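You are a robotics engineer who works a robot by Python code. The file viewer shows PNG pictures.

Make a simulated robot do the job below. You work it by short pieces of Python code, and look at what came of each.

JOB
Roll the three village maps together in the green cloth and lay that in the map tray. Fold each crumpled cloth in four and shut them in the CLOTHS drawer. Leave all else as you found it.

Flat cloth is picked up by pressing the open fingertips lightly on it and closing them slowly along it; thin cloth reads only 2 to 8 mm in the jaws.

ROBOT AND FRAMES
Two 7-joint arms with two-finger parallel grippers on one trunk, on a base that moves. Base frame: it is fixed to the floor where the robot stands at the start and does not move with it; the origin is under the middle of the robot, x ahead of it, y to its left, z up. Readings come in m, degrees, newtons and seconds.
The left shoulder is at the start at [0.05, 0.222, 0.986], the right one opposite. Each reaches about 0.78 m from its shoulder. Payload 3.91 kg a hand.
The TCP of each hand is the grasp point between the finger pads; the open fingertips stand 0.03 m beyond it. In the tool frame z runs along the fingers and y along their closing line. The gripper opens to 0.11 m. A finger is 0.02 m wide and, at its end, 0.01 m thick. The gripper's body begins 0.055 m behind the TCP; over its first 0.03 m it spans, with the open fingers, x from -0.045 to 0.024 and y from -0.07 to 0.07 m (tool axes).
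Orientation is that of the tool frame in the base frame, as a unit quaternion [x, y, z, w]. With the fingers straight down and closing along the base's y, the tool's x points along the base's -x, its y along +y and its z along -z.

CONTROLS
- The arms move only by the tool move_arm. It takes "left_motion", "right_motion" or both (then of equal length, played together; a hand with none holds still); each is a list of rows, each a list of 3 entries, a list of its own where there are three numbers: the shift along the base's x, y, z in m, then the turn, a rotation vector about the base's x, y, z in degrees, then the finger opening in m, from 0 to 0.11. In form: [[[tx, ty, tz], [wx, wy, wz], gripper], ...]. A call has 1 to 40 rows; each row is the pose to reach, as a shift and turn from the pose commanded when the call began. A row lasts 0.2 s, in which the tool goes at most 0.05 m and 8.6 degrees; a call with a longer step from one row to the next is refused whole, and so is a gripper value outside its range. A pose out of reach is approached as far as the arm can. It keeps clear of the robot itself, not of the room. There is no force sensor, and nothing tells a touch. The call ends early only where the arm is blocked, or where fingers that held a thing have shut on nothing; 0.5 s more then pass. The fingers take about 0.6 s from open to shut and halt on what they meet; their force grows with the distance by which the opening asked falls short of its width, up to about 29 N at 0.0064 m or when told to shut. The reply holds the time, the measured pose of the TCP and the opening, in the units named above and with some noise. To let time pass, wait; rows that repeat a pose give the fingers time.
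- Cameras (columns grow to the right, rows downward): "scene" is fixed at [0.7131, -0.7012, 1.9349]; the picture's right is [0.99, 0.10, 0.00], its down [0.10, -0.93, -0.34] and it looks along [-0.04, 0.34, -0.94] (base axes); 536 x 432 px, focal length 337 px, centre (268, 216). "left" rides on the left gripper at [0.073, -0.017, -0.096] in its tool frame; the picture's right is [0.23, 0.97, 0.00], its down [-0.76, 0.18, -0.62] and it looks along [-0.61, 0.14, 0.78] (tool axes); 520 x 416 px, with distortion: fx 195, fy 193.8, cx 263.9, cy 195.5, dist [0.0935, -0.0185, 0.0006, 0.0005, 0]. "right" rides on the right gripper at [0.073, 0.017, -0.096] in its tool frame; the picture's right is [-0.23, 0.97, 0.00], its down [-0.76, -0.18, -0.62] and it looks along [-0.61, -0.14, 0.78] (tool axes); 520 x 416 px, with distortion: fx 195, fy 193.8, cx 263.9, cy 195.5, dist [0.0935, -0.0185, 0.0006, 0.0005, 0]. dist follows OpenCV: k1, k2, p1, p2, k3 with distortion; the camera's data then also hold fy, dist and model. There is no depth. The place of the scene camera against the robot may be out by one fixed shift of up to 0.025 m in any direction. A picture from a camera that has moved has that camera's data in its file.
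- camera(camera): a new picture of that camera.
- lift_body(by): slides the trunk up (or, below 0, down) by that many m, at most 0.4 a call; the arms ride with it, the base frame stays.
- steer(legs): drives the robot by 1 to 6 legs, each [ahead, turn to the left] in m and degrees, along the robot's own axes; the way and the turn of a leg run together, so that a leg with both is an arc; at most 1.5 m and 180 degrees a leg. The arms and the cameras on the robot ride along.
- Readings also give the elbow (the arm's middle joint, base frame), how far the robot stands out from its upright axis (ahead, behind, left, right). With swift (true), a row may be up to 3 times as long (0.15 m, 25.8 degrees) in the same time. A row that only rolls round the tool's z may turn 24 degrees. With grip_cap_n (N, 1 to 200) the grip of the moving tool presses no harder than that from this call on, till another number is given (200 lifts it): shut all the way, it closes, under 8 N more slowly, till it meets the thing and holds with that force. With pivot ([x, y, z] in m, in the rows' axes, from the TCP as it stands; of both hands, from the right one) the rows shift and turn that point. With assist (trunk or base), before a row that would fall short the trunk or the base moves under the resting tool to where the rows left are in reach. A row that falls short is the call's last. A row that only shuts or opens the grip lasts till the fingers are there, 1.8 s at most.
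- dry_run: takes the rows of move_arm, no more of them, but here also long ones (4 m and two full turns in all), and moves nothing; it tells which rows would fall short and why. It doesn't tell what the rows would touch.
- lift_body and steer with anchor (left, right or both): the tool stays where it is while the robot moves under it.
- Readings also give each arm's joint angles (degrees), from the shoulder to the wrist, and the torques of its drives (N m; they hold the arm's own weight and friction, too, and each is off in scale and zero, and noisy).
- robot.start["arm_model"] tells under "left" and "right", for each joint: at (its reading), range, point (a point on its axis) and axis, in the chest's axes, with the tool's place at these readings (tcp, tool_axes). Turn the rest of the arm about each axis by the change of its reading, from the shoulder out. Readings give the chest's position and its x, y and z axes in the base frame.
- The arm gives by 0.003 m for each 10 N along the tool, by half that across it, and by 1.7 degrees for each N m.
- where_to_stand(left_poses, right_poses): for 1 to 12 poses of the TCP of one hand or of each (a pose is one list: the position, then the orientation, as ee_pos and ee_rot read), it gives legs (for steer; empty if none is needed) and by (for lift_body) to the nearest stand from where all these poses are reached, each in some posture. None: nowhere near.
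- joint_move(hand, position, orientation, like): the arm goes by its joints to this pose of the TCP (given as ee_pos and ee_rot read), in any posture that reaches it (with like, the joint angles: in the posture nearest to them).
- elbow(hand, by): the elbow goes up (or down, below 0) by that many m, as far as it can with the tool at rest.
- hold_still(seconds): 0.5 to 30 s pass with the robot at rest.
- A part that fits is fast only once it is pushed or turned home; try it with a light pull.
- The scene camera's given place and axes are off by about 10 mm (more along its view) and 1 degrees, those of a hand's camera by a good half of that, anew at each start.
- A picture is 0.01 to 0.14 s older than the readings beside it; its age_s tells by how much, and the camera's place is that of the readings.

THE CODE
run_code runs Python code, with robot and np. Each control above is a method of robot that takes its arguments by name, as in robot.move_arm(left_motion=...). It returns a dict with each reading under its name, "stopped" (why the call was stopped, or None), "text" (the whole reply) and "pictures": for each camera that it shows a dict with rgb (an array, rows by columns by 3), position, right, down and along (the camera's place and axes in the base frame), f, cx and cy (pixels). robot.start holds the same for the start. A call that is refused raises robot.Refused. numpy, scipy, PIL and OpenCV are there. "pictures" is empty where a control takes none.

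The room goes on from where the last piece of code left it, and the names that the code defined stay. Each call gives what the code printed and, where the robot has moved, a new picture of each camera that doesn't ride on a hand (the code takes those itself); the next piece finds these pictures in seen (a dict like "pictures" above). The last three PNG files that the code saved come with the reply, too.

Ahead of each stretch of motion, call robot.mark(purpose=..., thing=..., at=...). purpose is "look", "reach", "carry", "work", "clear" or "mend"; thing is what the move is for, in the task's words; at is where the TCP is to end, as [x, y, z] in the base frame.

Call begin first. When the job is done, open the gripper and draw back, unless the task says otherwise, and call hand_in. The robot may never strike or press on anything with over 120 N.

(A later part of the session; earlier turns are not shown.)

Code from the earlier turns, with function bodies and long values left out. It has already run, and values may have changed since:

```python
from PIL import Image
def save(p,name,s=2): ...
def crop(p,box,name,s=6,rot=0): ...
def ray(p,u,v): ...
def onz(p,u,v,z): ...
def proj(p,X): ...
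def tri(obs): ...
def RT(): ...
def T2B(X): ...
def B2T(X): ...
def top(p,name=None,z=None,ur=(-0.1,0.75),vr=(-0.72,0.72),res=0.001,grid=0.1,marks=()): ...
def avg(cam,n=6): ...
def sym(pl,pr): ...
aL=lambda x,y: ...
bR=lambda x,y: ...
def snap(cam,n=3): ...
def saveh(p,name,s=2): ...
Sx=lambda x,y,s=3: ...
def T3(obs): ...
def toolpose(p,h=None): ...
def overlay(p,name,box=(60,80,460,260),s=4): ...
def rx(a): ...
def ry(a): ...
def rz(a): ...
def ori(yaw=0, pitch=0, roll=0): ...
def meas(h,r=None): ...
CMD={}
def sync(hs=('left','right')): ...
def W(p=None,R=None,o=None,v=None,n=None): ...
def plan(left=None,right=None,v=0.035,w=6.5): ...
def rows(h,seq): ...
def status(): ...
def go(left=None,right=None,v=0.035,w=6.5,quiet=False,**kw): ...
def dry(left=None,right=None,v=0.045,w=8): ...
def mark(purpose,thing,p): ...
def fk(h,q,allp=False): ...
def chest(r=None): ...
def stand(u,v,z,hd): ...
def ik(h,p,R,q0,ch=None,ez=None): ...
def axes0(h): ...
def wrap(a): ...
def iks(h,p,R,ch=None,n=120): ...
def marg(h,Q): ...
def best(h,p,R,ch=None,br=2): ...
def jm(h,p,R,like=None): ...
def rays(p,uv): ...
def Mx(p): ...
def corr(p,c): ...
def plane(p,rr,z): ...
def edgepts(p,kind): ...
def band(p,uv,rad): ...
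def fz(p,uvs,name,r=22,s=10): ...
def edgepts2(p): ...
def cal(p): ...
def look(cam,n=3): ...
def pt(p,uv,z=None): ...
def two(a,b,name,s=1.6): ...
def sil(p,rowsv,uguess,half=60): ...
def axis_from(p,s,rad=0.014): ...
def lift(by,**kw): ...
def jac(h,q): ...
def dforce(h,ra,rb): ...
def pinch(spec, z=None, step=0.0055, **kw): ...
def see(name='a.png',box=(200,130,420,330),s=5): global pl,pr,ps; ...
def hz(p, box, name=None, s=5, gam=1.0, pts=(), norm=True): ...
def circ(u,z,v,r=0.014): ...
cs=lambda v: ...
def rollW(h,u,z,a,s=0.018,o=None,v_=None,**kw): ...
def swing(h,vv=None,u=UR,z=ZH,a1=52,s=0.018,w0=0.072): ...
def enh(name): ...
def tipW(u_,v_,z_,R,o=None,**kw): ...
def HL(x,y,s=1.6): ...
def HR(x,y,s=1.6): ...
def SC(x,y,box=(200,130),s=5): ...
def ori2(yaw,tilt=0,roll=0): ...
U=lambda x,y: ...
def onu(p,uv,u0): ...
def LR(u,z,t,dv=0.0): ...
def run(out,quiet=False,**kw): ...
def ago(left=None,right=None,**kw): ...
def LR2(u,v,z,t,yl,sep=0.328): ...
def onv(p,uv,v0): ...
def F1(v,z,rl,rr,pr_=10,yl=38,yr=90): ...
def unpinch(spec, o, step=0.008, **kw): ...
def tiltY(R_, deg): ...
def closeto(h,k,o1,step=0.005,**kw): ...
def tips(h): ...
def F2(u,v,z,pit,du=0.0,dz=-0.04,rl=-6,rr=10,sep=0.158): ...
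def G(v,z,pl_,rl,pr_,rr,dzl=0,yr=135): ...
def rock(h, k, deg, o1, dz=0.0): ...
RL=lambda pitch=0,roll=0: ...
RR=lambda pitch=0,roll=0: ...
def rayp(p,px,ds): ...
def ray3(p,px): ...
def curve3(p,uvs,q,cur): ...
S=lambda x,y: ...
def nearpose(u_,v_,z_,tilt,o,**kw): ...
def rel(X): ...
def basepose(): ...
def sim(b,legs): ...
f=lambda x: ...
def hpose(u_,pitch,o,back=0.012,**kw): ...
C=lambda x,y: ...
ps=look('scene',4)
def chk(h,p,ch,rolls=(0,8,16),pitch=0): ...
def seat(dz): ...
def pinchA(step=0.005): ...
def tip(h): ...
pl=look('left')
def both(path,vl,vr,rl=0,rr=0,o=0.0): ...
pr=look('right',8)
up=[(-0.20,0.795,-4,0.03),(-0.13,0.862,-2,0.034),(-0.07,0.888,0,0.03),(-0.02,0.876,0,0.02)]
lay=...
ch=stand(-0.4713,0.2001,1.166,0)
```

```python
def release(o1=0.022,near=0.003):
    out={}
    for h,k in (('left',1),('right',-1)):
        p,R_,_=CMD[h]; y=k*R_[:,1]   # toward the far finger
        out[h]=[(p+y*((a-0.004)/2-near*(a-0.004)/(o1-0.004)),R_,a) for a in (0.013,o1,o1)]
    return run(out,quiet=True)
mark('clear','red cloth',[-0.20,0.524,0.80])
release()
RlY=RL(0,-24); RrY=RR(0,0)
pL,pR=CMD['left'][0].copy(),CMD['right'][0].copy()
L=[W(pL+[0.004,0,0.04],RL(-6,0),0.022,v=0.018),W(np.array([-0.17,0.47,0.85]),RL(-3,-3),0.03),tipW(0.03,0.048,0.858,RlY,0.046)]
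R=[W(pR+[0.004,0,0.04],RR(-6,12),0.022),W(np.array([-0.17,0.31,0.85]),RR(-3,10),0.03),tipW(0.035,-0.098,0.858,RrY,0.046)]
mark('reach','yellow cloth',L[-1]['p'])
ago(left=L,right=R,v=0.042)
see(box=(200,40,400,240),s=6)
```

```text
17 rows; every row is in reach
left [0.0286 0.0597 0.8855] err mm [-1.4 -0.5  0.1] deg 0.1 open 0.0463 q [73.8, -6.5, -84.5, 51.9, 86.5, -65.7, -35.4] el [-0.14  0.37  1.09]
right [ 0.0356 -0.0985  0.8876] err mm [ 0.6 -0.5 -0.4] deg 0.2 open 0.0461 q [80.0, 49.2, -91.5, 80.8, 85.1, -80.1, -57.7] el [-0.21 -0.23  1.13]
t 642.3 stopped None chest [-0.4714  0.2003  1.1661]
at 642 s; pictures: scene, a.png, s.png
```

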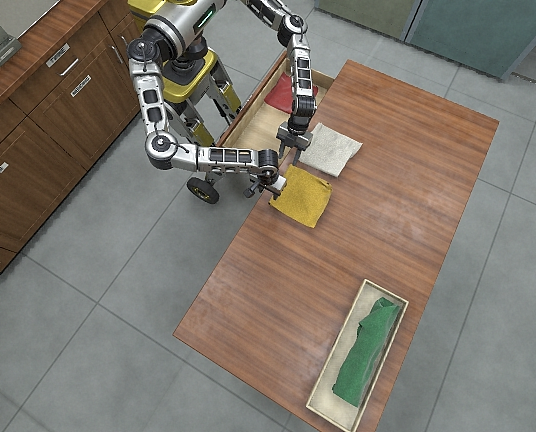

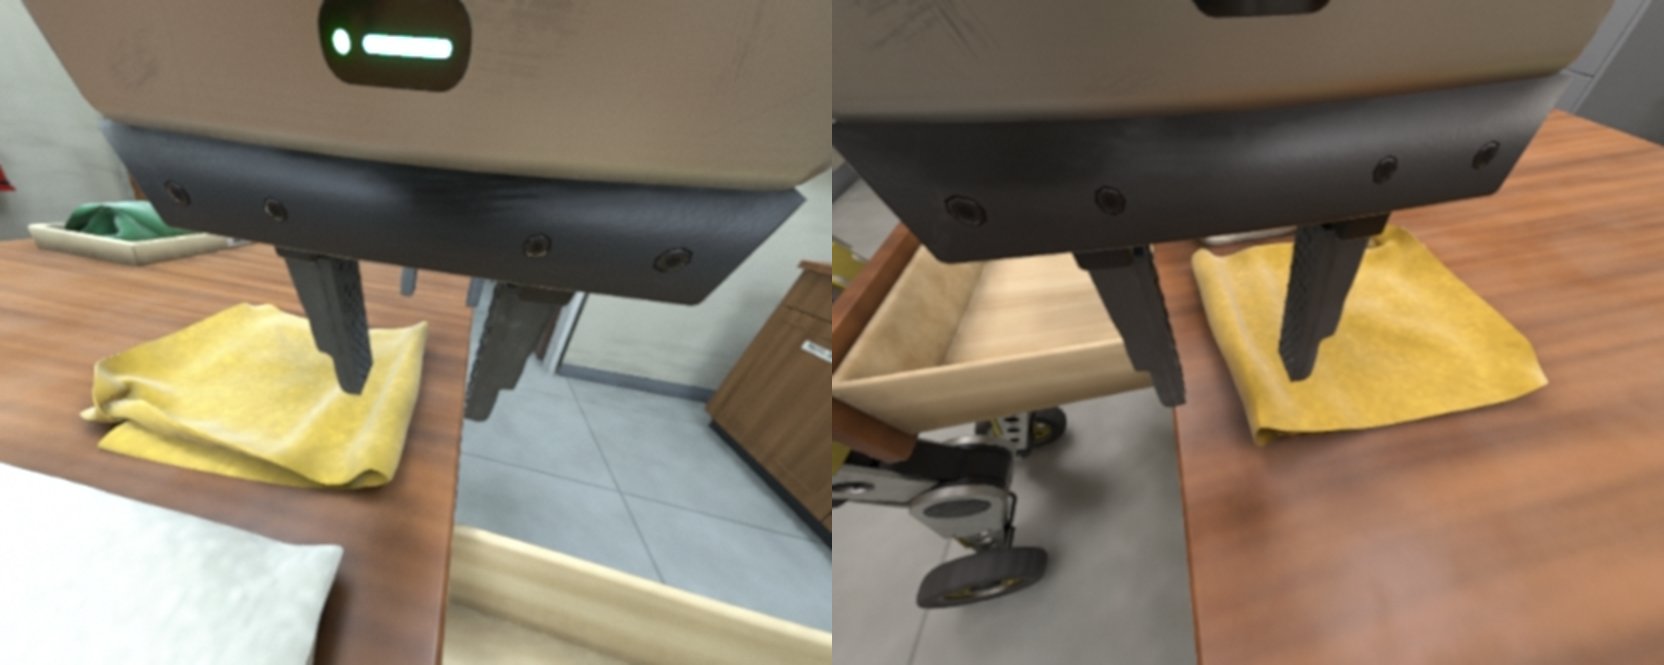

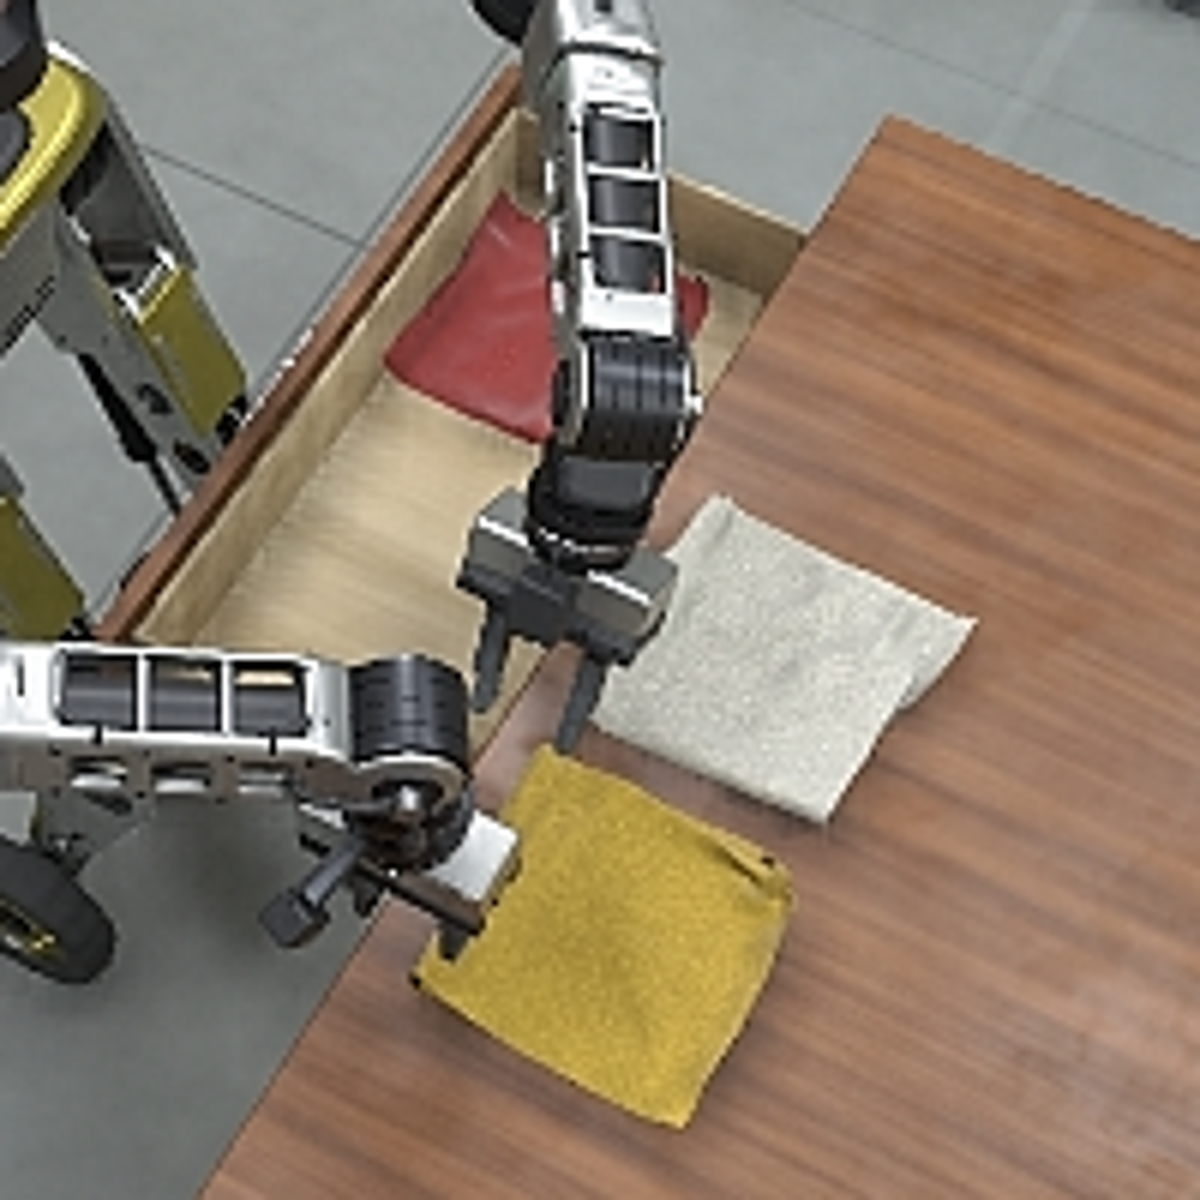

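```python
hz(pl,(190,190,300,320),'a.png',s=8); hz(pr,(210,140,330,295),'b.png',s=7)
print('left end',T3([(pl,*U(244,299)),(pr,*U(226,161))]),'left top',T3([(pl,*U(235,293)),(pr,*U(231,156))]))
print('right end',T3([(pl,*U(266,201)),(pr,*U(267,260))]))
for a in [(244,299),(240,304),(225,306),(200,304)]: print(a,pt(pl,U(*a),0.799),pt(pl,U(*a),0.806))
for a in [(266,277),(272,279),(280,272),(300,270),(330,268),(248,225),(235,190)]: print(a,pt(pr,U(*a),0.799),pt(pr,U(*a),0.808))
```

```text
left end (array([0.0343, 0.0626, 0.8131]), [0.0004, 0.0004]) left top (array([0.0419, 0.064 , 0.8188]), [0.0007, 0.0007])
right end (array([ 0.0458, -0.1065,  0.8295]), [0.0004, 0.0004])
(244, 299) [0.0361 0.0509 0.799 ] [0.035  0.0567 0.806 ]
(240, 304) [0.038  0.0567 0.799 ] [0.0368 0.0622 0.806 ]
(225, 306) [0.0493 0.0619 0.799 ] [0.0476 0.0672 0.806 ]
(200, 304) [0.0694 0.0656 0.799 ] [0.0667 0.0707 0.806 ]
(266, 277) [ 0.0453 -0.1084  0.799 ] [ 0.0439 -0.1119  0.808 ]
(272, 279) [ 0.0502 -0.1115  0.799 ] [ 0.0486 -0.1149  0.808 ]
(280, 272) [ 0.0596 -0.1068  0.799 ] [ 0.0575 -0.1103  0.808 ]
(300, 270) [ 0.0788 -0.1092  0.799 ] [ 0.0757 -0.1127  0.808 ]
(330, 268) [ 0.1073 -0.1137  0.799 ] [ 0.1028 -0.1169  0.808 ]
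(248, 225) [ 0.0421 -0.0444  0.799 ] [ 0.0409 -0.0512  0.808 ]
(235, 190) [0.038  0.0168 0.799 ] [0.037  0.0069 0.808 ]
at 642 s; pictures: a.png, b.png
```

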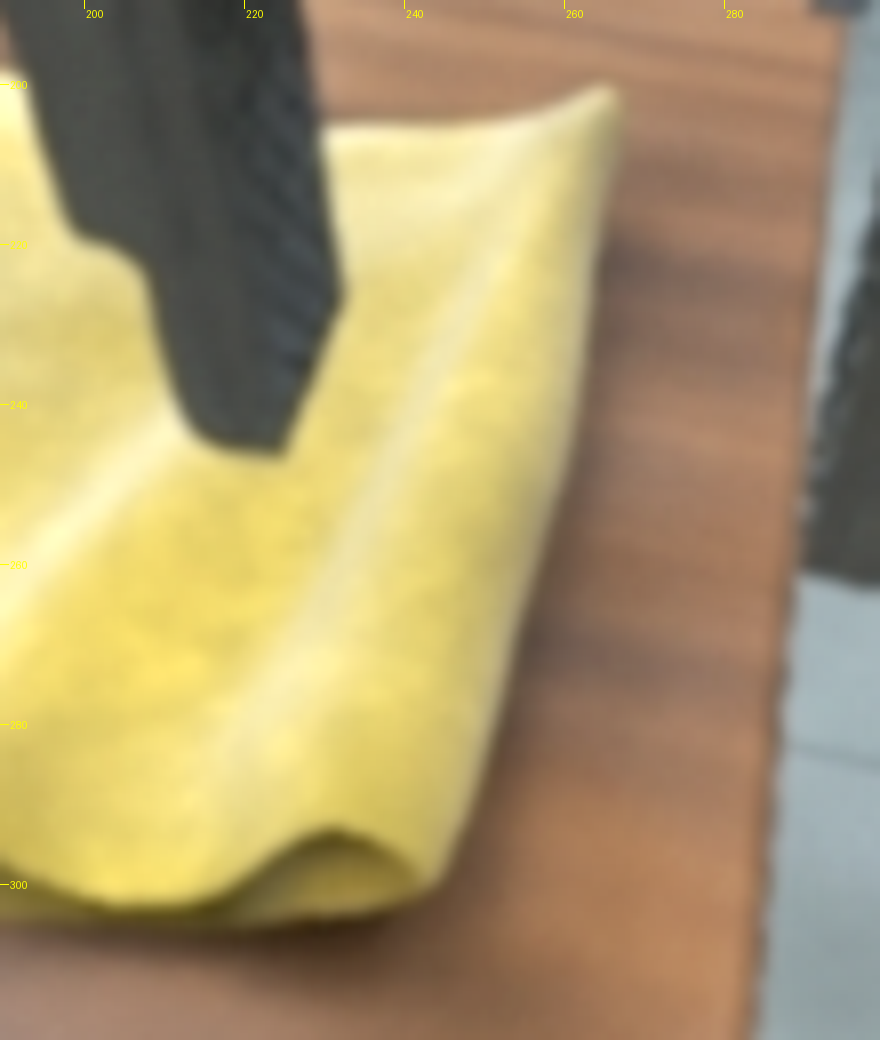

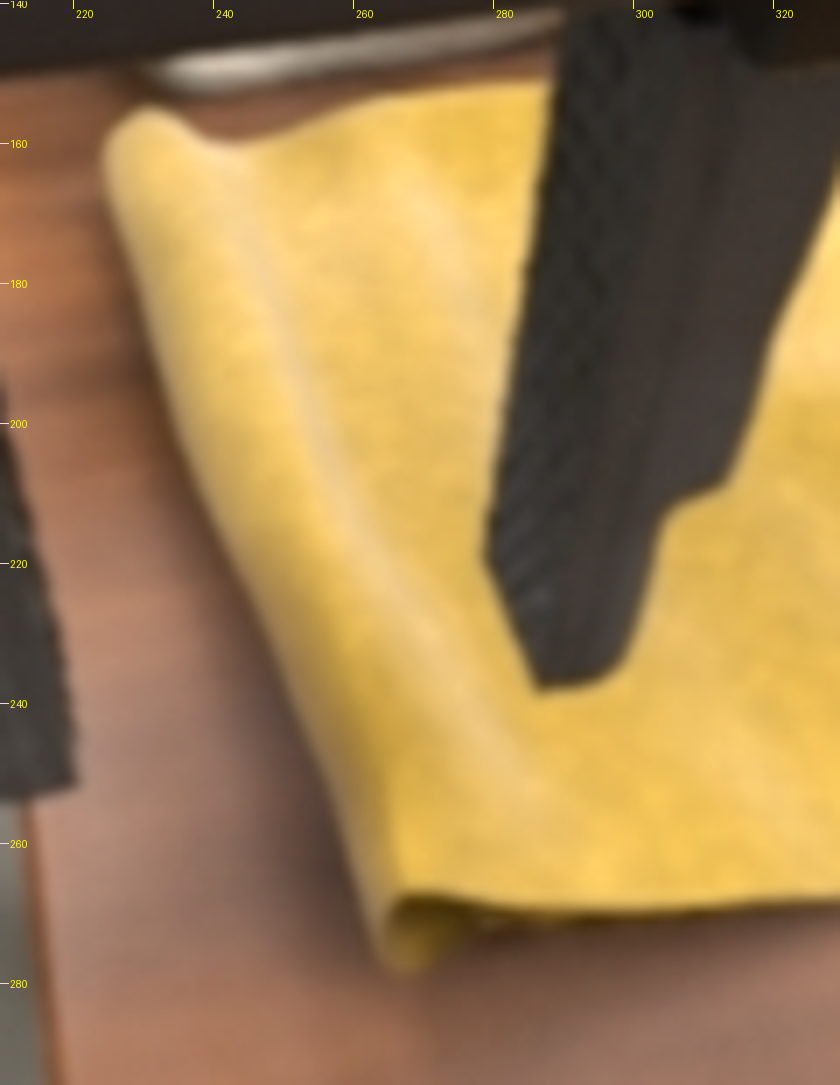

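```python
Rl=rz(2)@RL(0.8,-24); Rr=rz(2)@RR(0.8,4)
wl=tipW(0.052,0.043,0.8033,Rl,0.048,v=0.013); wr=tipW(0.059,-0.090,0.8013,Rr,0.052,v=0.013)
mark('reach','yellow cloth: crease',wl['p'])
ago(left=[tipW(0.049,0.044,0.836,Rl,0.048),wl],right=[tipW(0.056,-0.091,0.836,Rr,0.052),wr])
tips('left');tips('right')
pl=look('left');pr=look('right'); two(pl,pr,'a.png')
```

```text
4 rows; every row is in reach
left [0.0504 0.0545 0.833 ] err mm [-0.8 -0.7  2.3] deg 0.2 open 0.0490 q [69.0, -14.9, -83.4, 32.2, 85.8, -61.0, -46.3] el [-0.16  0.33  1.07]
right [ 0.0589 -0.0921  0.8325] err mm [0.3 0.  1.3] deg 0.3 open 0.0518 q [73.2, 43.4, -90.1, 68.7, 86.1, -72.3, -66.6] el [-0.2  -0.21  1.1 ]
t 643.6 stopped None chest [-0.4722  0.2004  1.1663]
left tilt deg (+y finger lower) -0.85 tilt x 23.45 +y tip [0.0797 0.0432 0.8061] -y tip [0.0227 0.0412 0.8052]
right tilt deg (+y finger lower) 1.03 tilt x 3.89 +y tip [ 0.0295 -0.0911  0.802 ] -y tip [ 0.0892 -0.0889  0.8031]
at 644 s; pictures: scene, a.png
```

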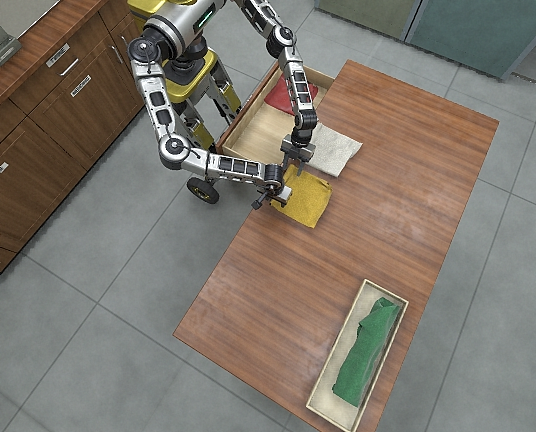

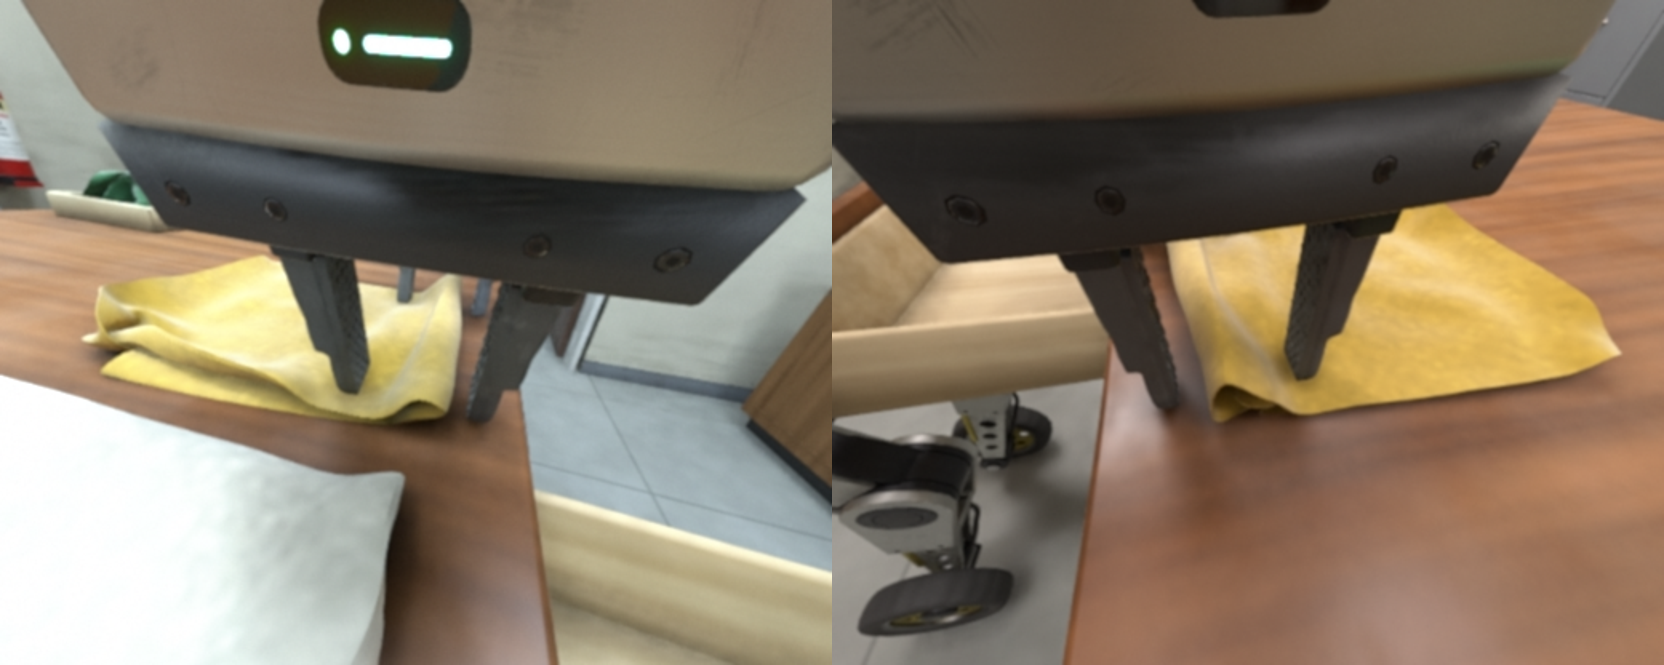

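```python
CMD['right'][0]=CMD['right'][0]+0  # unchanged
def pinchA(dz=(0,0),step=0.005):
    out={}; n=max(int(np.ceil((CMD[h][2]-0.012)/step)) for h in ('left','right'))
    for (h,k),d in zip((('left',-1),('right',1)),dz):
        p,R_,o=CMD[h]; y=R_[:,1]*[1,1,0]; os_=list(np.linspace(o,0.012,n+1)[1:])+[0.0,0.0]
        out[h]=[(p+[0,0,d]+k*y*(o-max(a,0.005))/2,R_,float(a)) for a in os_]
    return run(out)
mark('work','yellow cloth: pinch the crease',CMD['left'][0]-[0.022,0,0])
pinchA(dz=(0.0003,-0.0004))
pl=look('left');pr=look('right'); two(pl,pr,'a.png')
Image.fromarray(np.hstack([hz(pl,(170,170,320,300),s=6),hz(pr,(210,170,360,300),s=6)])).save('b.png')
```

```text
left [0.0293 0.0537 0.8333] err mm [-0.4 -0.7  2.3] deg 0.2 open 0.0034 q [68.1, -9.6, -85.2, 45.0, 82.7, -60.3, -37.5] el [-0.15  0.35  1.06]
right [ 0.0368 -0.0917  0.8331] err mm [1.6 1.2 2.3] deg 0.5 open 0.0041 q [72.6, 47.8, -90.2, 76.9, 84.4, -71.6, -62.6] el [-0.22 -0.23  1.1 ]
t 646.2 stopped None chest [-0.4719  0.2003  1.1661]
at 646 s; pictures: scene, a.png, b.png
```

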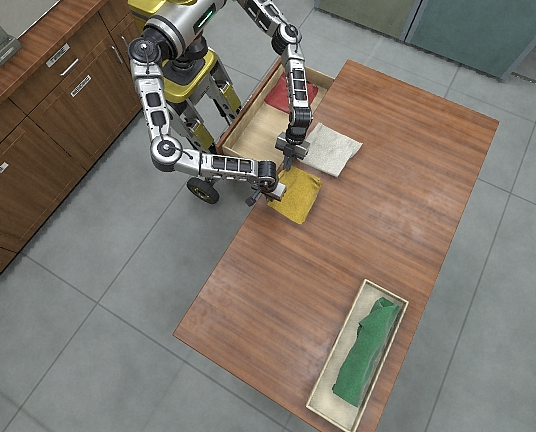

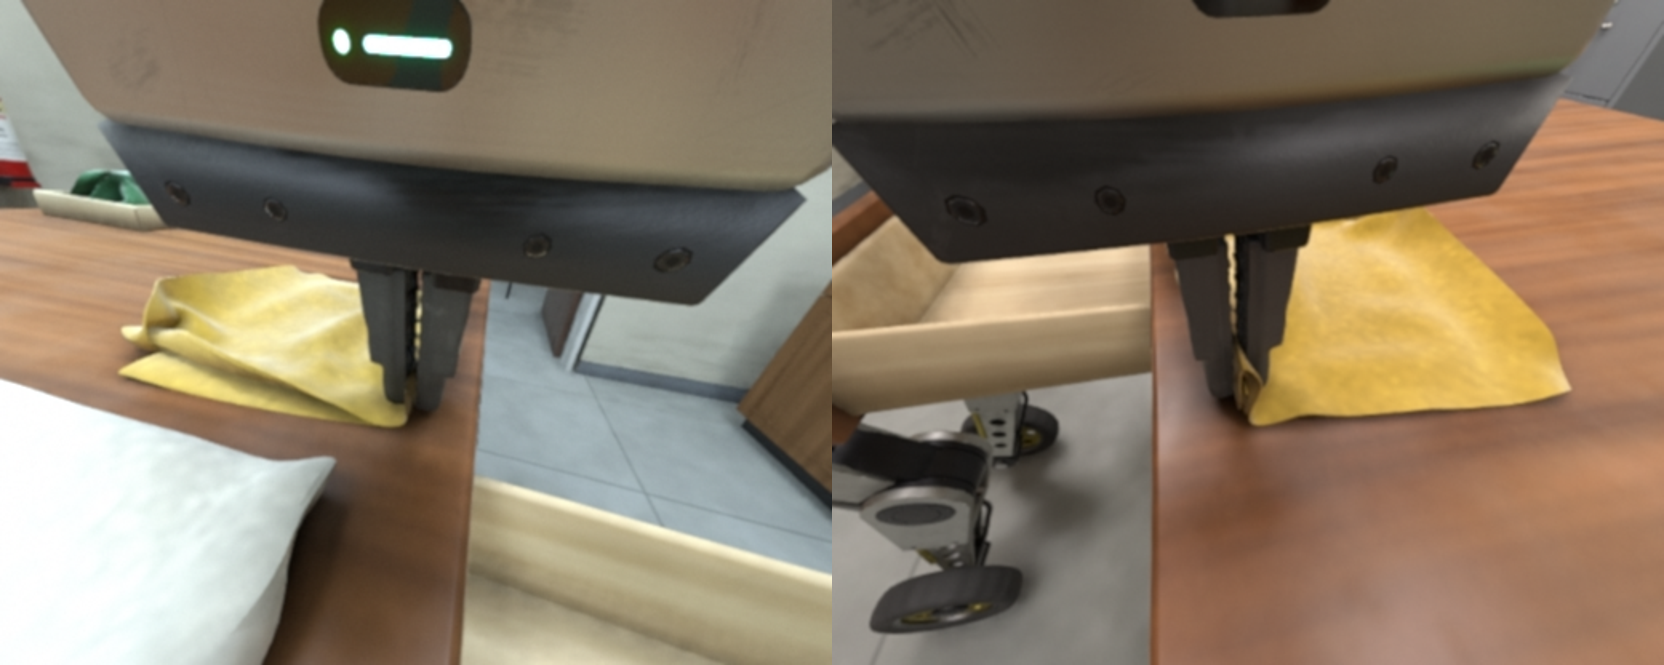

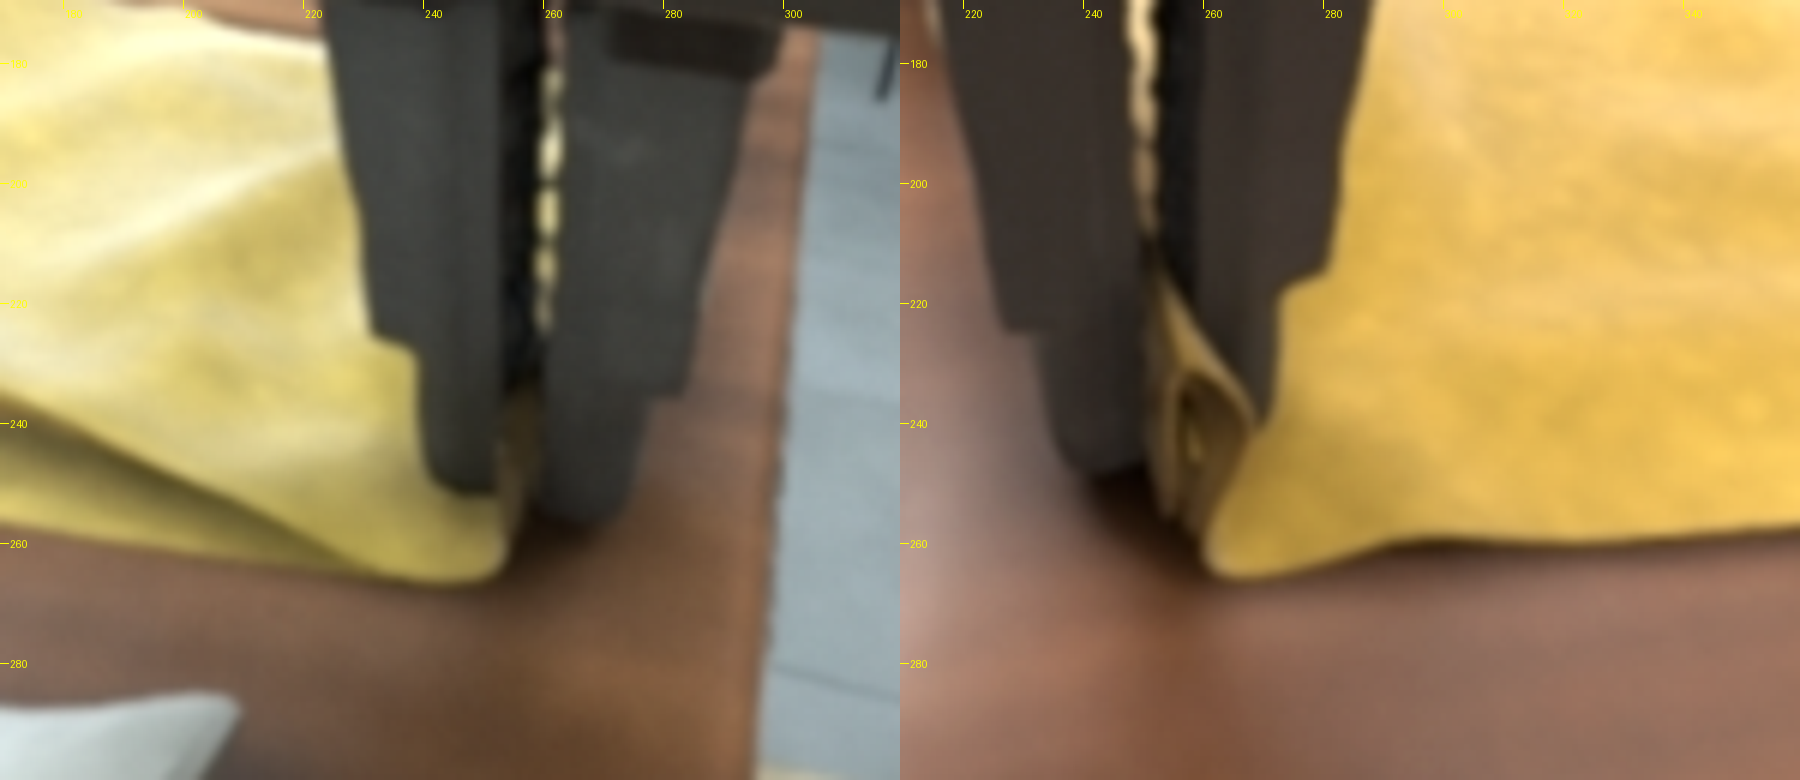

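```python
tl,tr=tip('left'),tip('right'); print(tl,tr)
L=[tipW(0.034,tl[1],0.85,Rl,0.0,v=0.016),tipW(0.04,tl[1]+0.006,0.93,rz(1)@RL(0,-22),0.0,v=0.024),tipW(0.02,tl[1]+0.03,0.995,RL(0,-19),0.0,v=0.022)]
R=[tipW(0.04,tr[1],0.85,Rr,0.0),tipW(0.043,tr[1]+0.006,0.93,rz(1)@RR(0,4),0.0),tipW(0.02,tr[1]+0.03,0.993,RR(0,4),0.0)]
mark('carry','yellow cloth',L[-1]['p'])
ago(left=L,right=R)
see(box=(230,110,370,240),s=8)
Image.fromarray(np.hstack([hz(pl,(170,190,350,400),s=5),hz(pr,(180,170,360,380),s=5)])).save('b.png')
```

```text
[0.0305 0.0422 0.8036] [ 0.0355 -0.0908  0.8009]
10 rows; every row is in reach
left [0.0193 0.082  1.024 ] err mm [-0.7  0.   0.6] deg 0.2 open 0.0031 q [88.7, -2.5, -79.8, 61.9, 92.2, -81.3, -26.4] el [-0.13  0.39  1.16]
right [ 0.0197 -0.063   1.0229] err mm [-0.3 -0.1 -0. ] deg 0.3 open 0.0041 q [92.7, 50.7, -85.3, 89.0, 94.6, -94.2, -51.1] el [-0.22 -0.24  1.18]
t 648.7 stopped None chest [-0.4713  0.2001  1.1665]
at 649 s; pictures: scene, a.png, s.png, b.png
```

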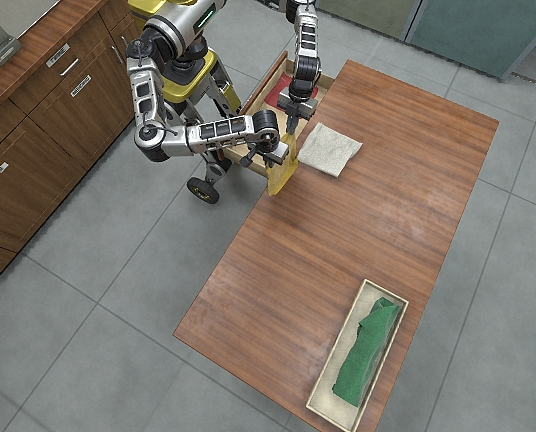

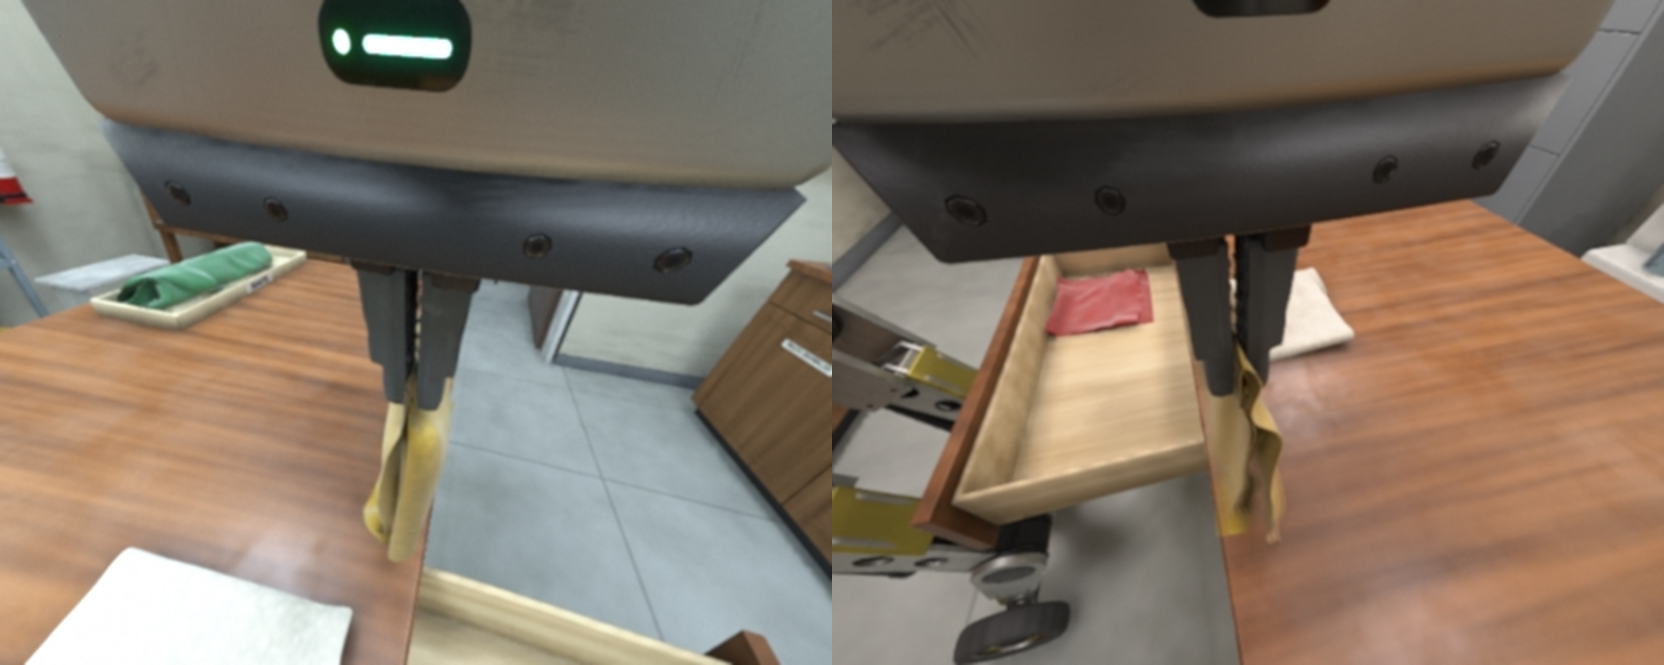

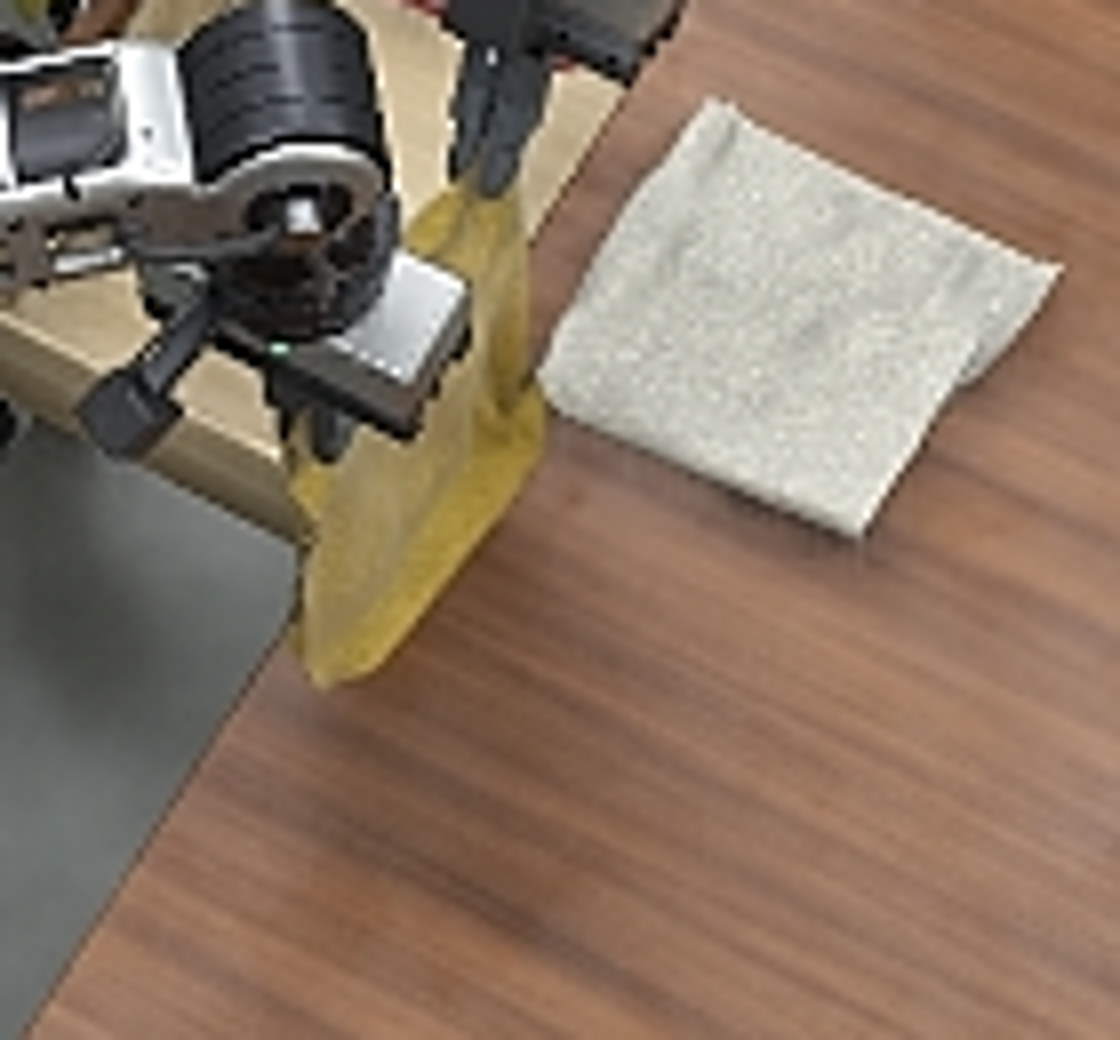

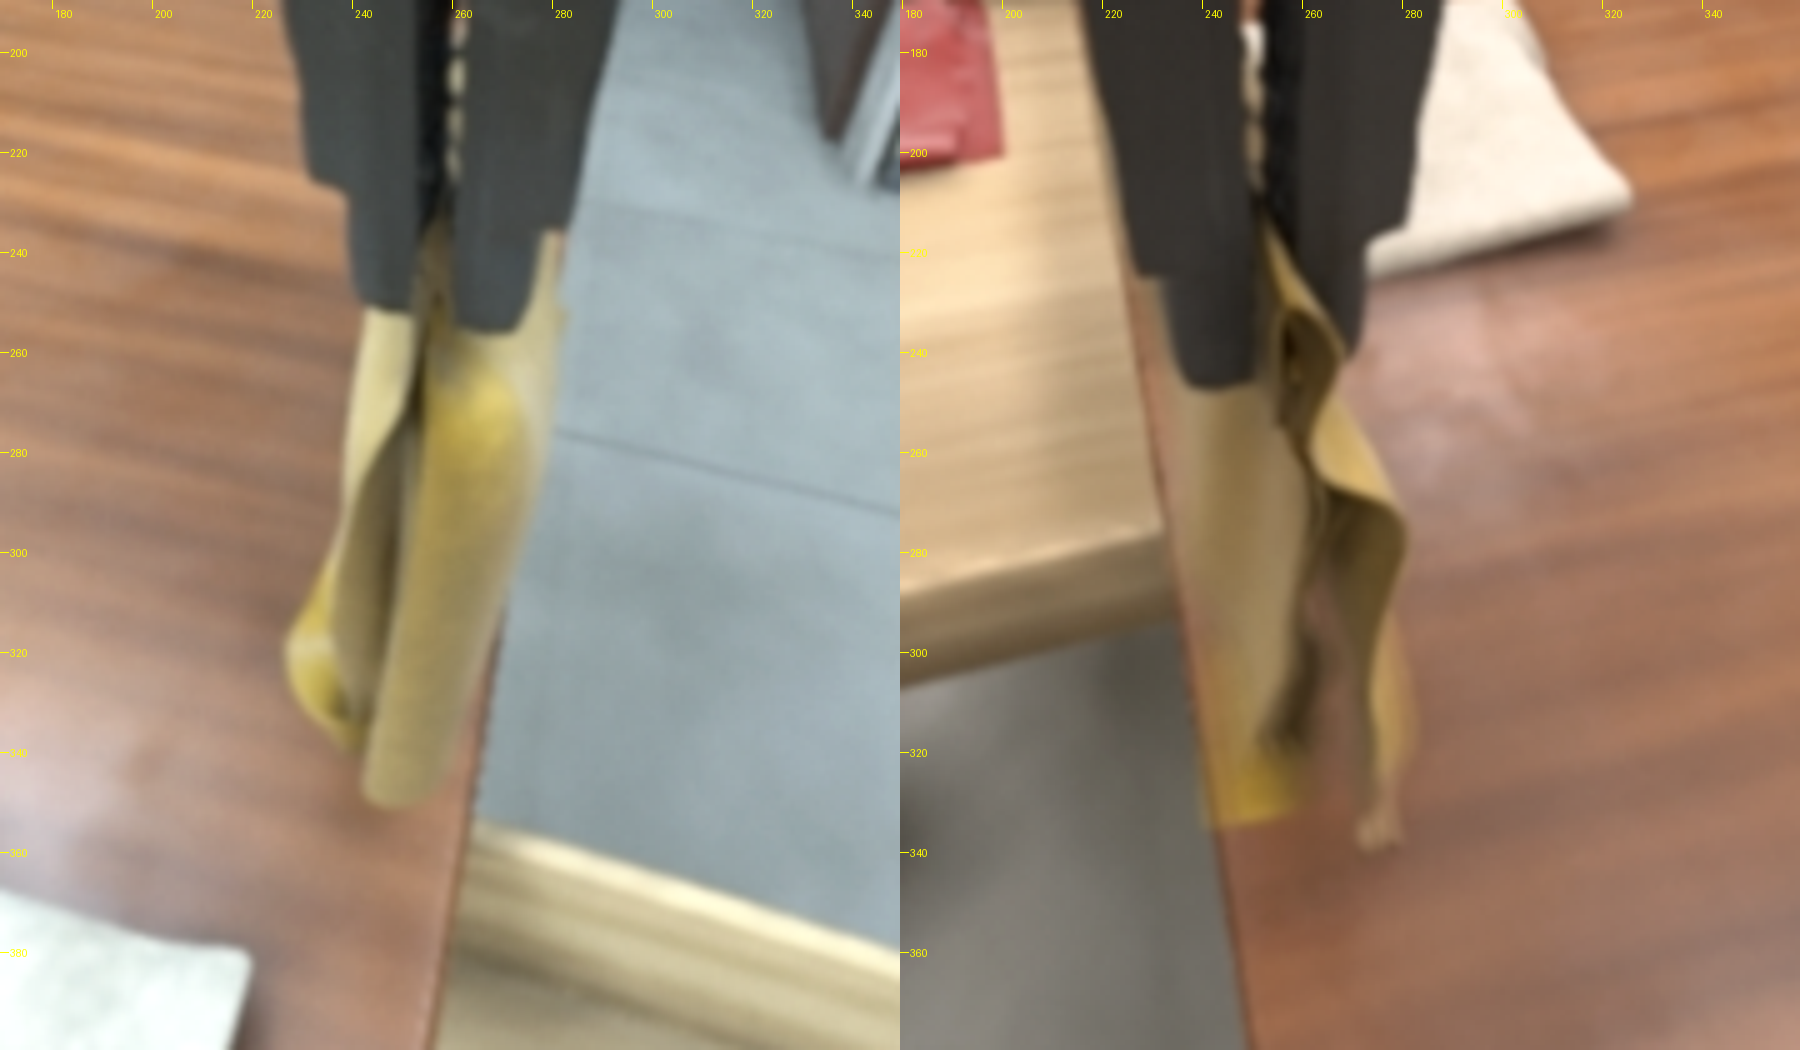

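```python
see(box=(255,135,320,205),s=14)
Image.fromarray(np.hstack([hz(pl,(200,230,320,380),s=7),hz(pr,(200,210,320,360),s=7)])).save('b.png')
print('right wall top inner', [pt(pl,U(*a),0.754) for a in [(270,364),(345,388)]],'outer',[pt(pl,U(*a),0.754) for a in [(270,356),(345,379)]])
print('from right', [pt(pr,U(*a),0.754) for a in [(230,275),(185,286)]])
```

```text
right wall top inner [array([-0.0114,  0.0437,  0.754 ]), array([-0.1139,  0.0432,  0.754 ])] outer [array([-0.0099,  0.0339,  0.754 ]), array([-0.1157,  0.0328,  0.754 ])]
from right [array([-0.0062,  0.0371,  0.754 ]), array([-0.0891,  0.0365,  0.754 ])]
at 652 s; pictures: a.png, s.png, b.png
```

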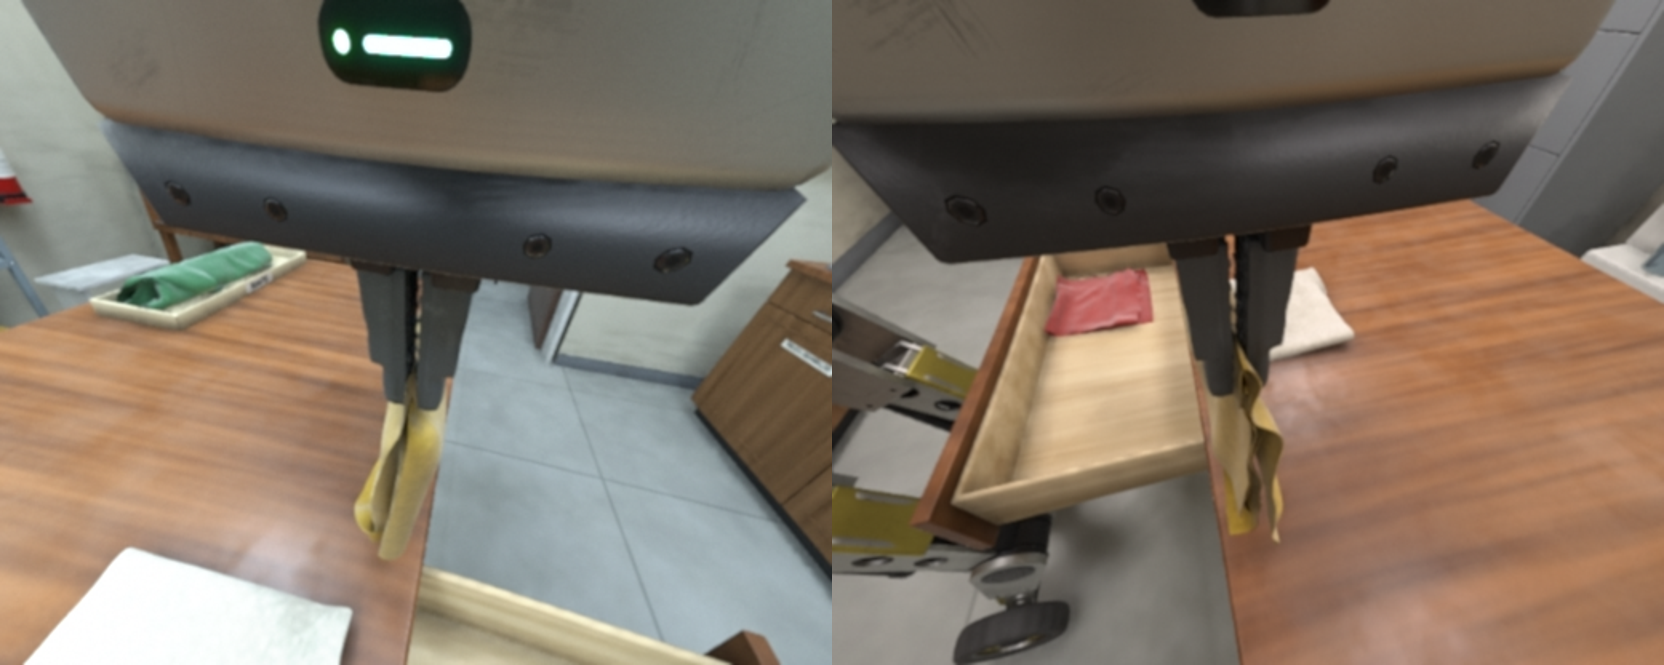

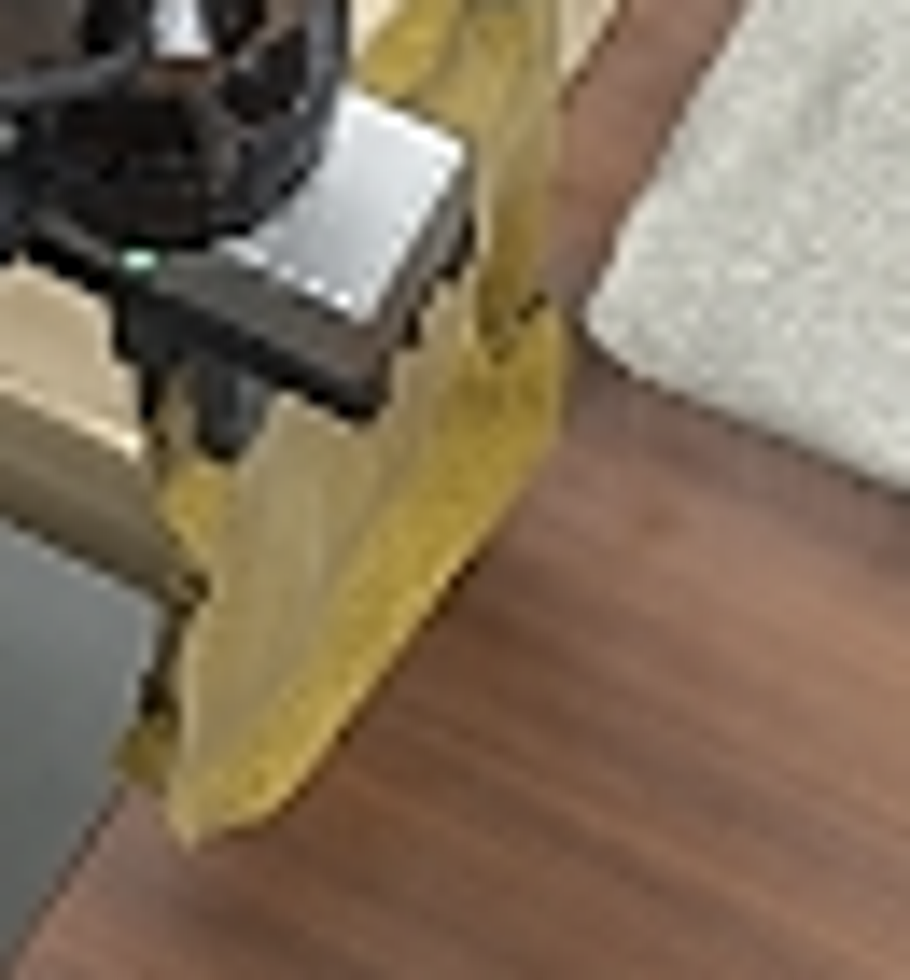

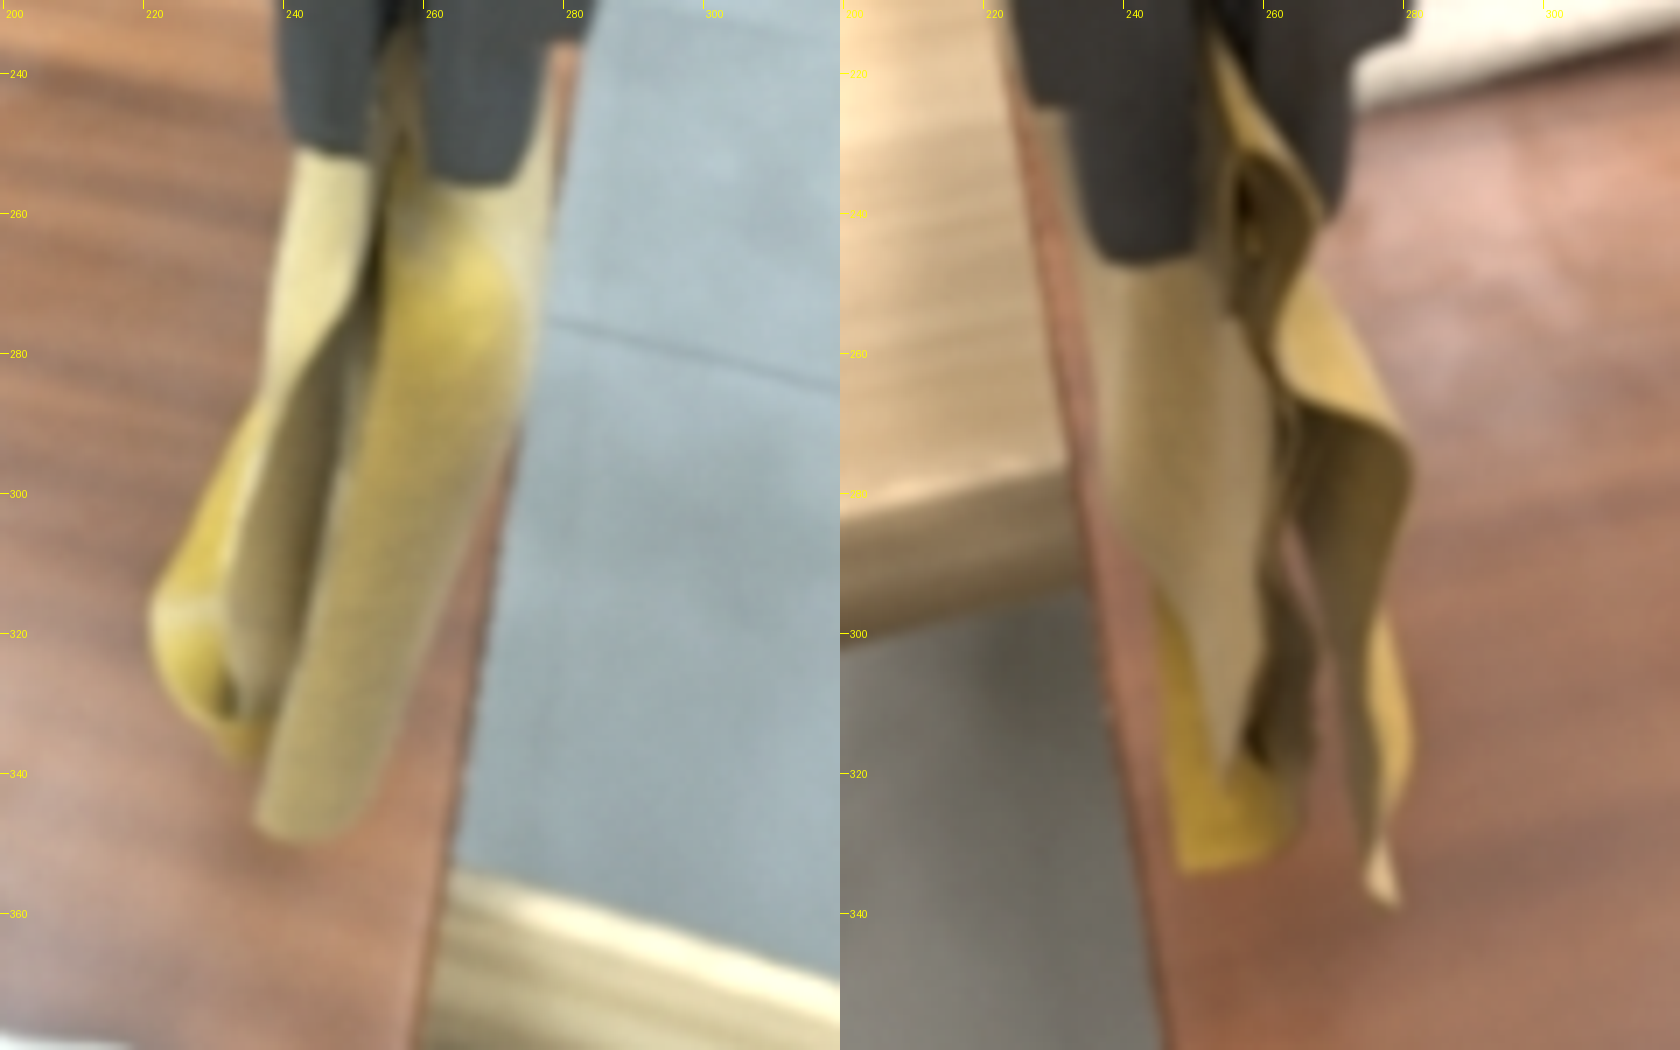

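```python
S=lambda x,y:(255+x/14-.5,135+y/14-.5)
print('flap tip',T3([(pr,*U(248,334)),(ps,*S(112,765))]))
print('flap root',T3([(pr,*U(263,331)),(ps,*S(160,788))]))
print('layer4 corner',T3([(pr,*U(279,339)),(ps,*S(192,848))]))
print('layer1 corner',T3([(pr,*U(255,323)),(ps,*S(142,722))]))
for v_ in (0.085,0.09,0.095,0.10): print(v_,'near tube',onv(pl,U(242,350),v_),'bell',onv(pl,U(235,339),v_),onv(pl,U(222,320),v_))
print('bell',T3([(pl,*U(222,322)),(ps,*S(562,345))]))
```

```text
flap tip (array([ 0.0056, -0.0863,  0.8376]), [0.0001, 0.0001])
flap root (array([ 0.0226, -0.0906,  0.85  ]), [0.0003, 0.0003])
layer4 corner (array([ 0.0379, -0.1019,  0.8514]), [0.0002, 0.0002])
layer1 corner (array([ 0.0147, -0.0855,  0.87  ]), [0.0, 0.0])
0.085 near tube [0.0239 0.085  0.862 ] bell [0.0319 0.085  0.8788] [0.0454 0.085  0.905 ]
0.09 near tube [0.023  0.09   0.8732] bell [0.0306 0.09   0.8892] [0.0434 0.09   0.9141]
0.095 near tube [0.0221 0.095  0.8845] bell [0.0293 0.095  0.8996] [0.0414 0.095  0.9232]
0.1 near tube [0.0212 0.1    0.8957] bell [0.028 0.1   0.91 ] [0.0395 0.1    0.9323]
bell (array([0.0533, 0.0635, 0.8624]), [0.0007, 0.0007])
at 652 s; pictures: none, as the robot has not moved
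```

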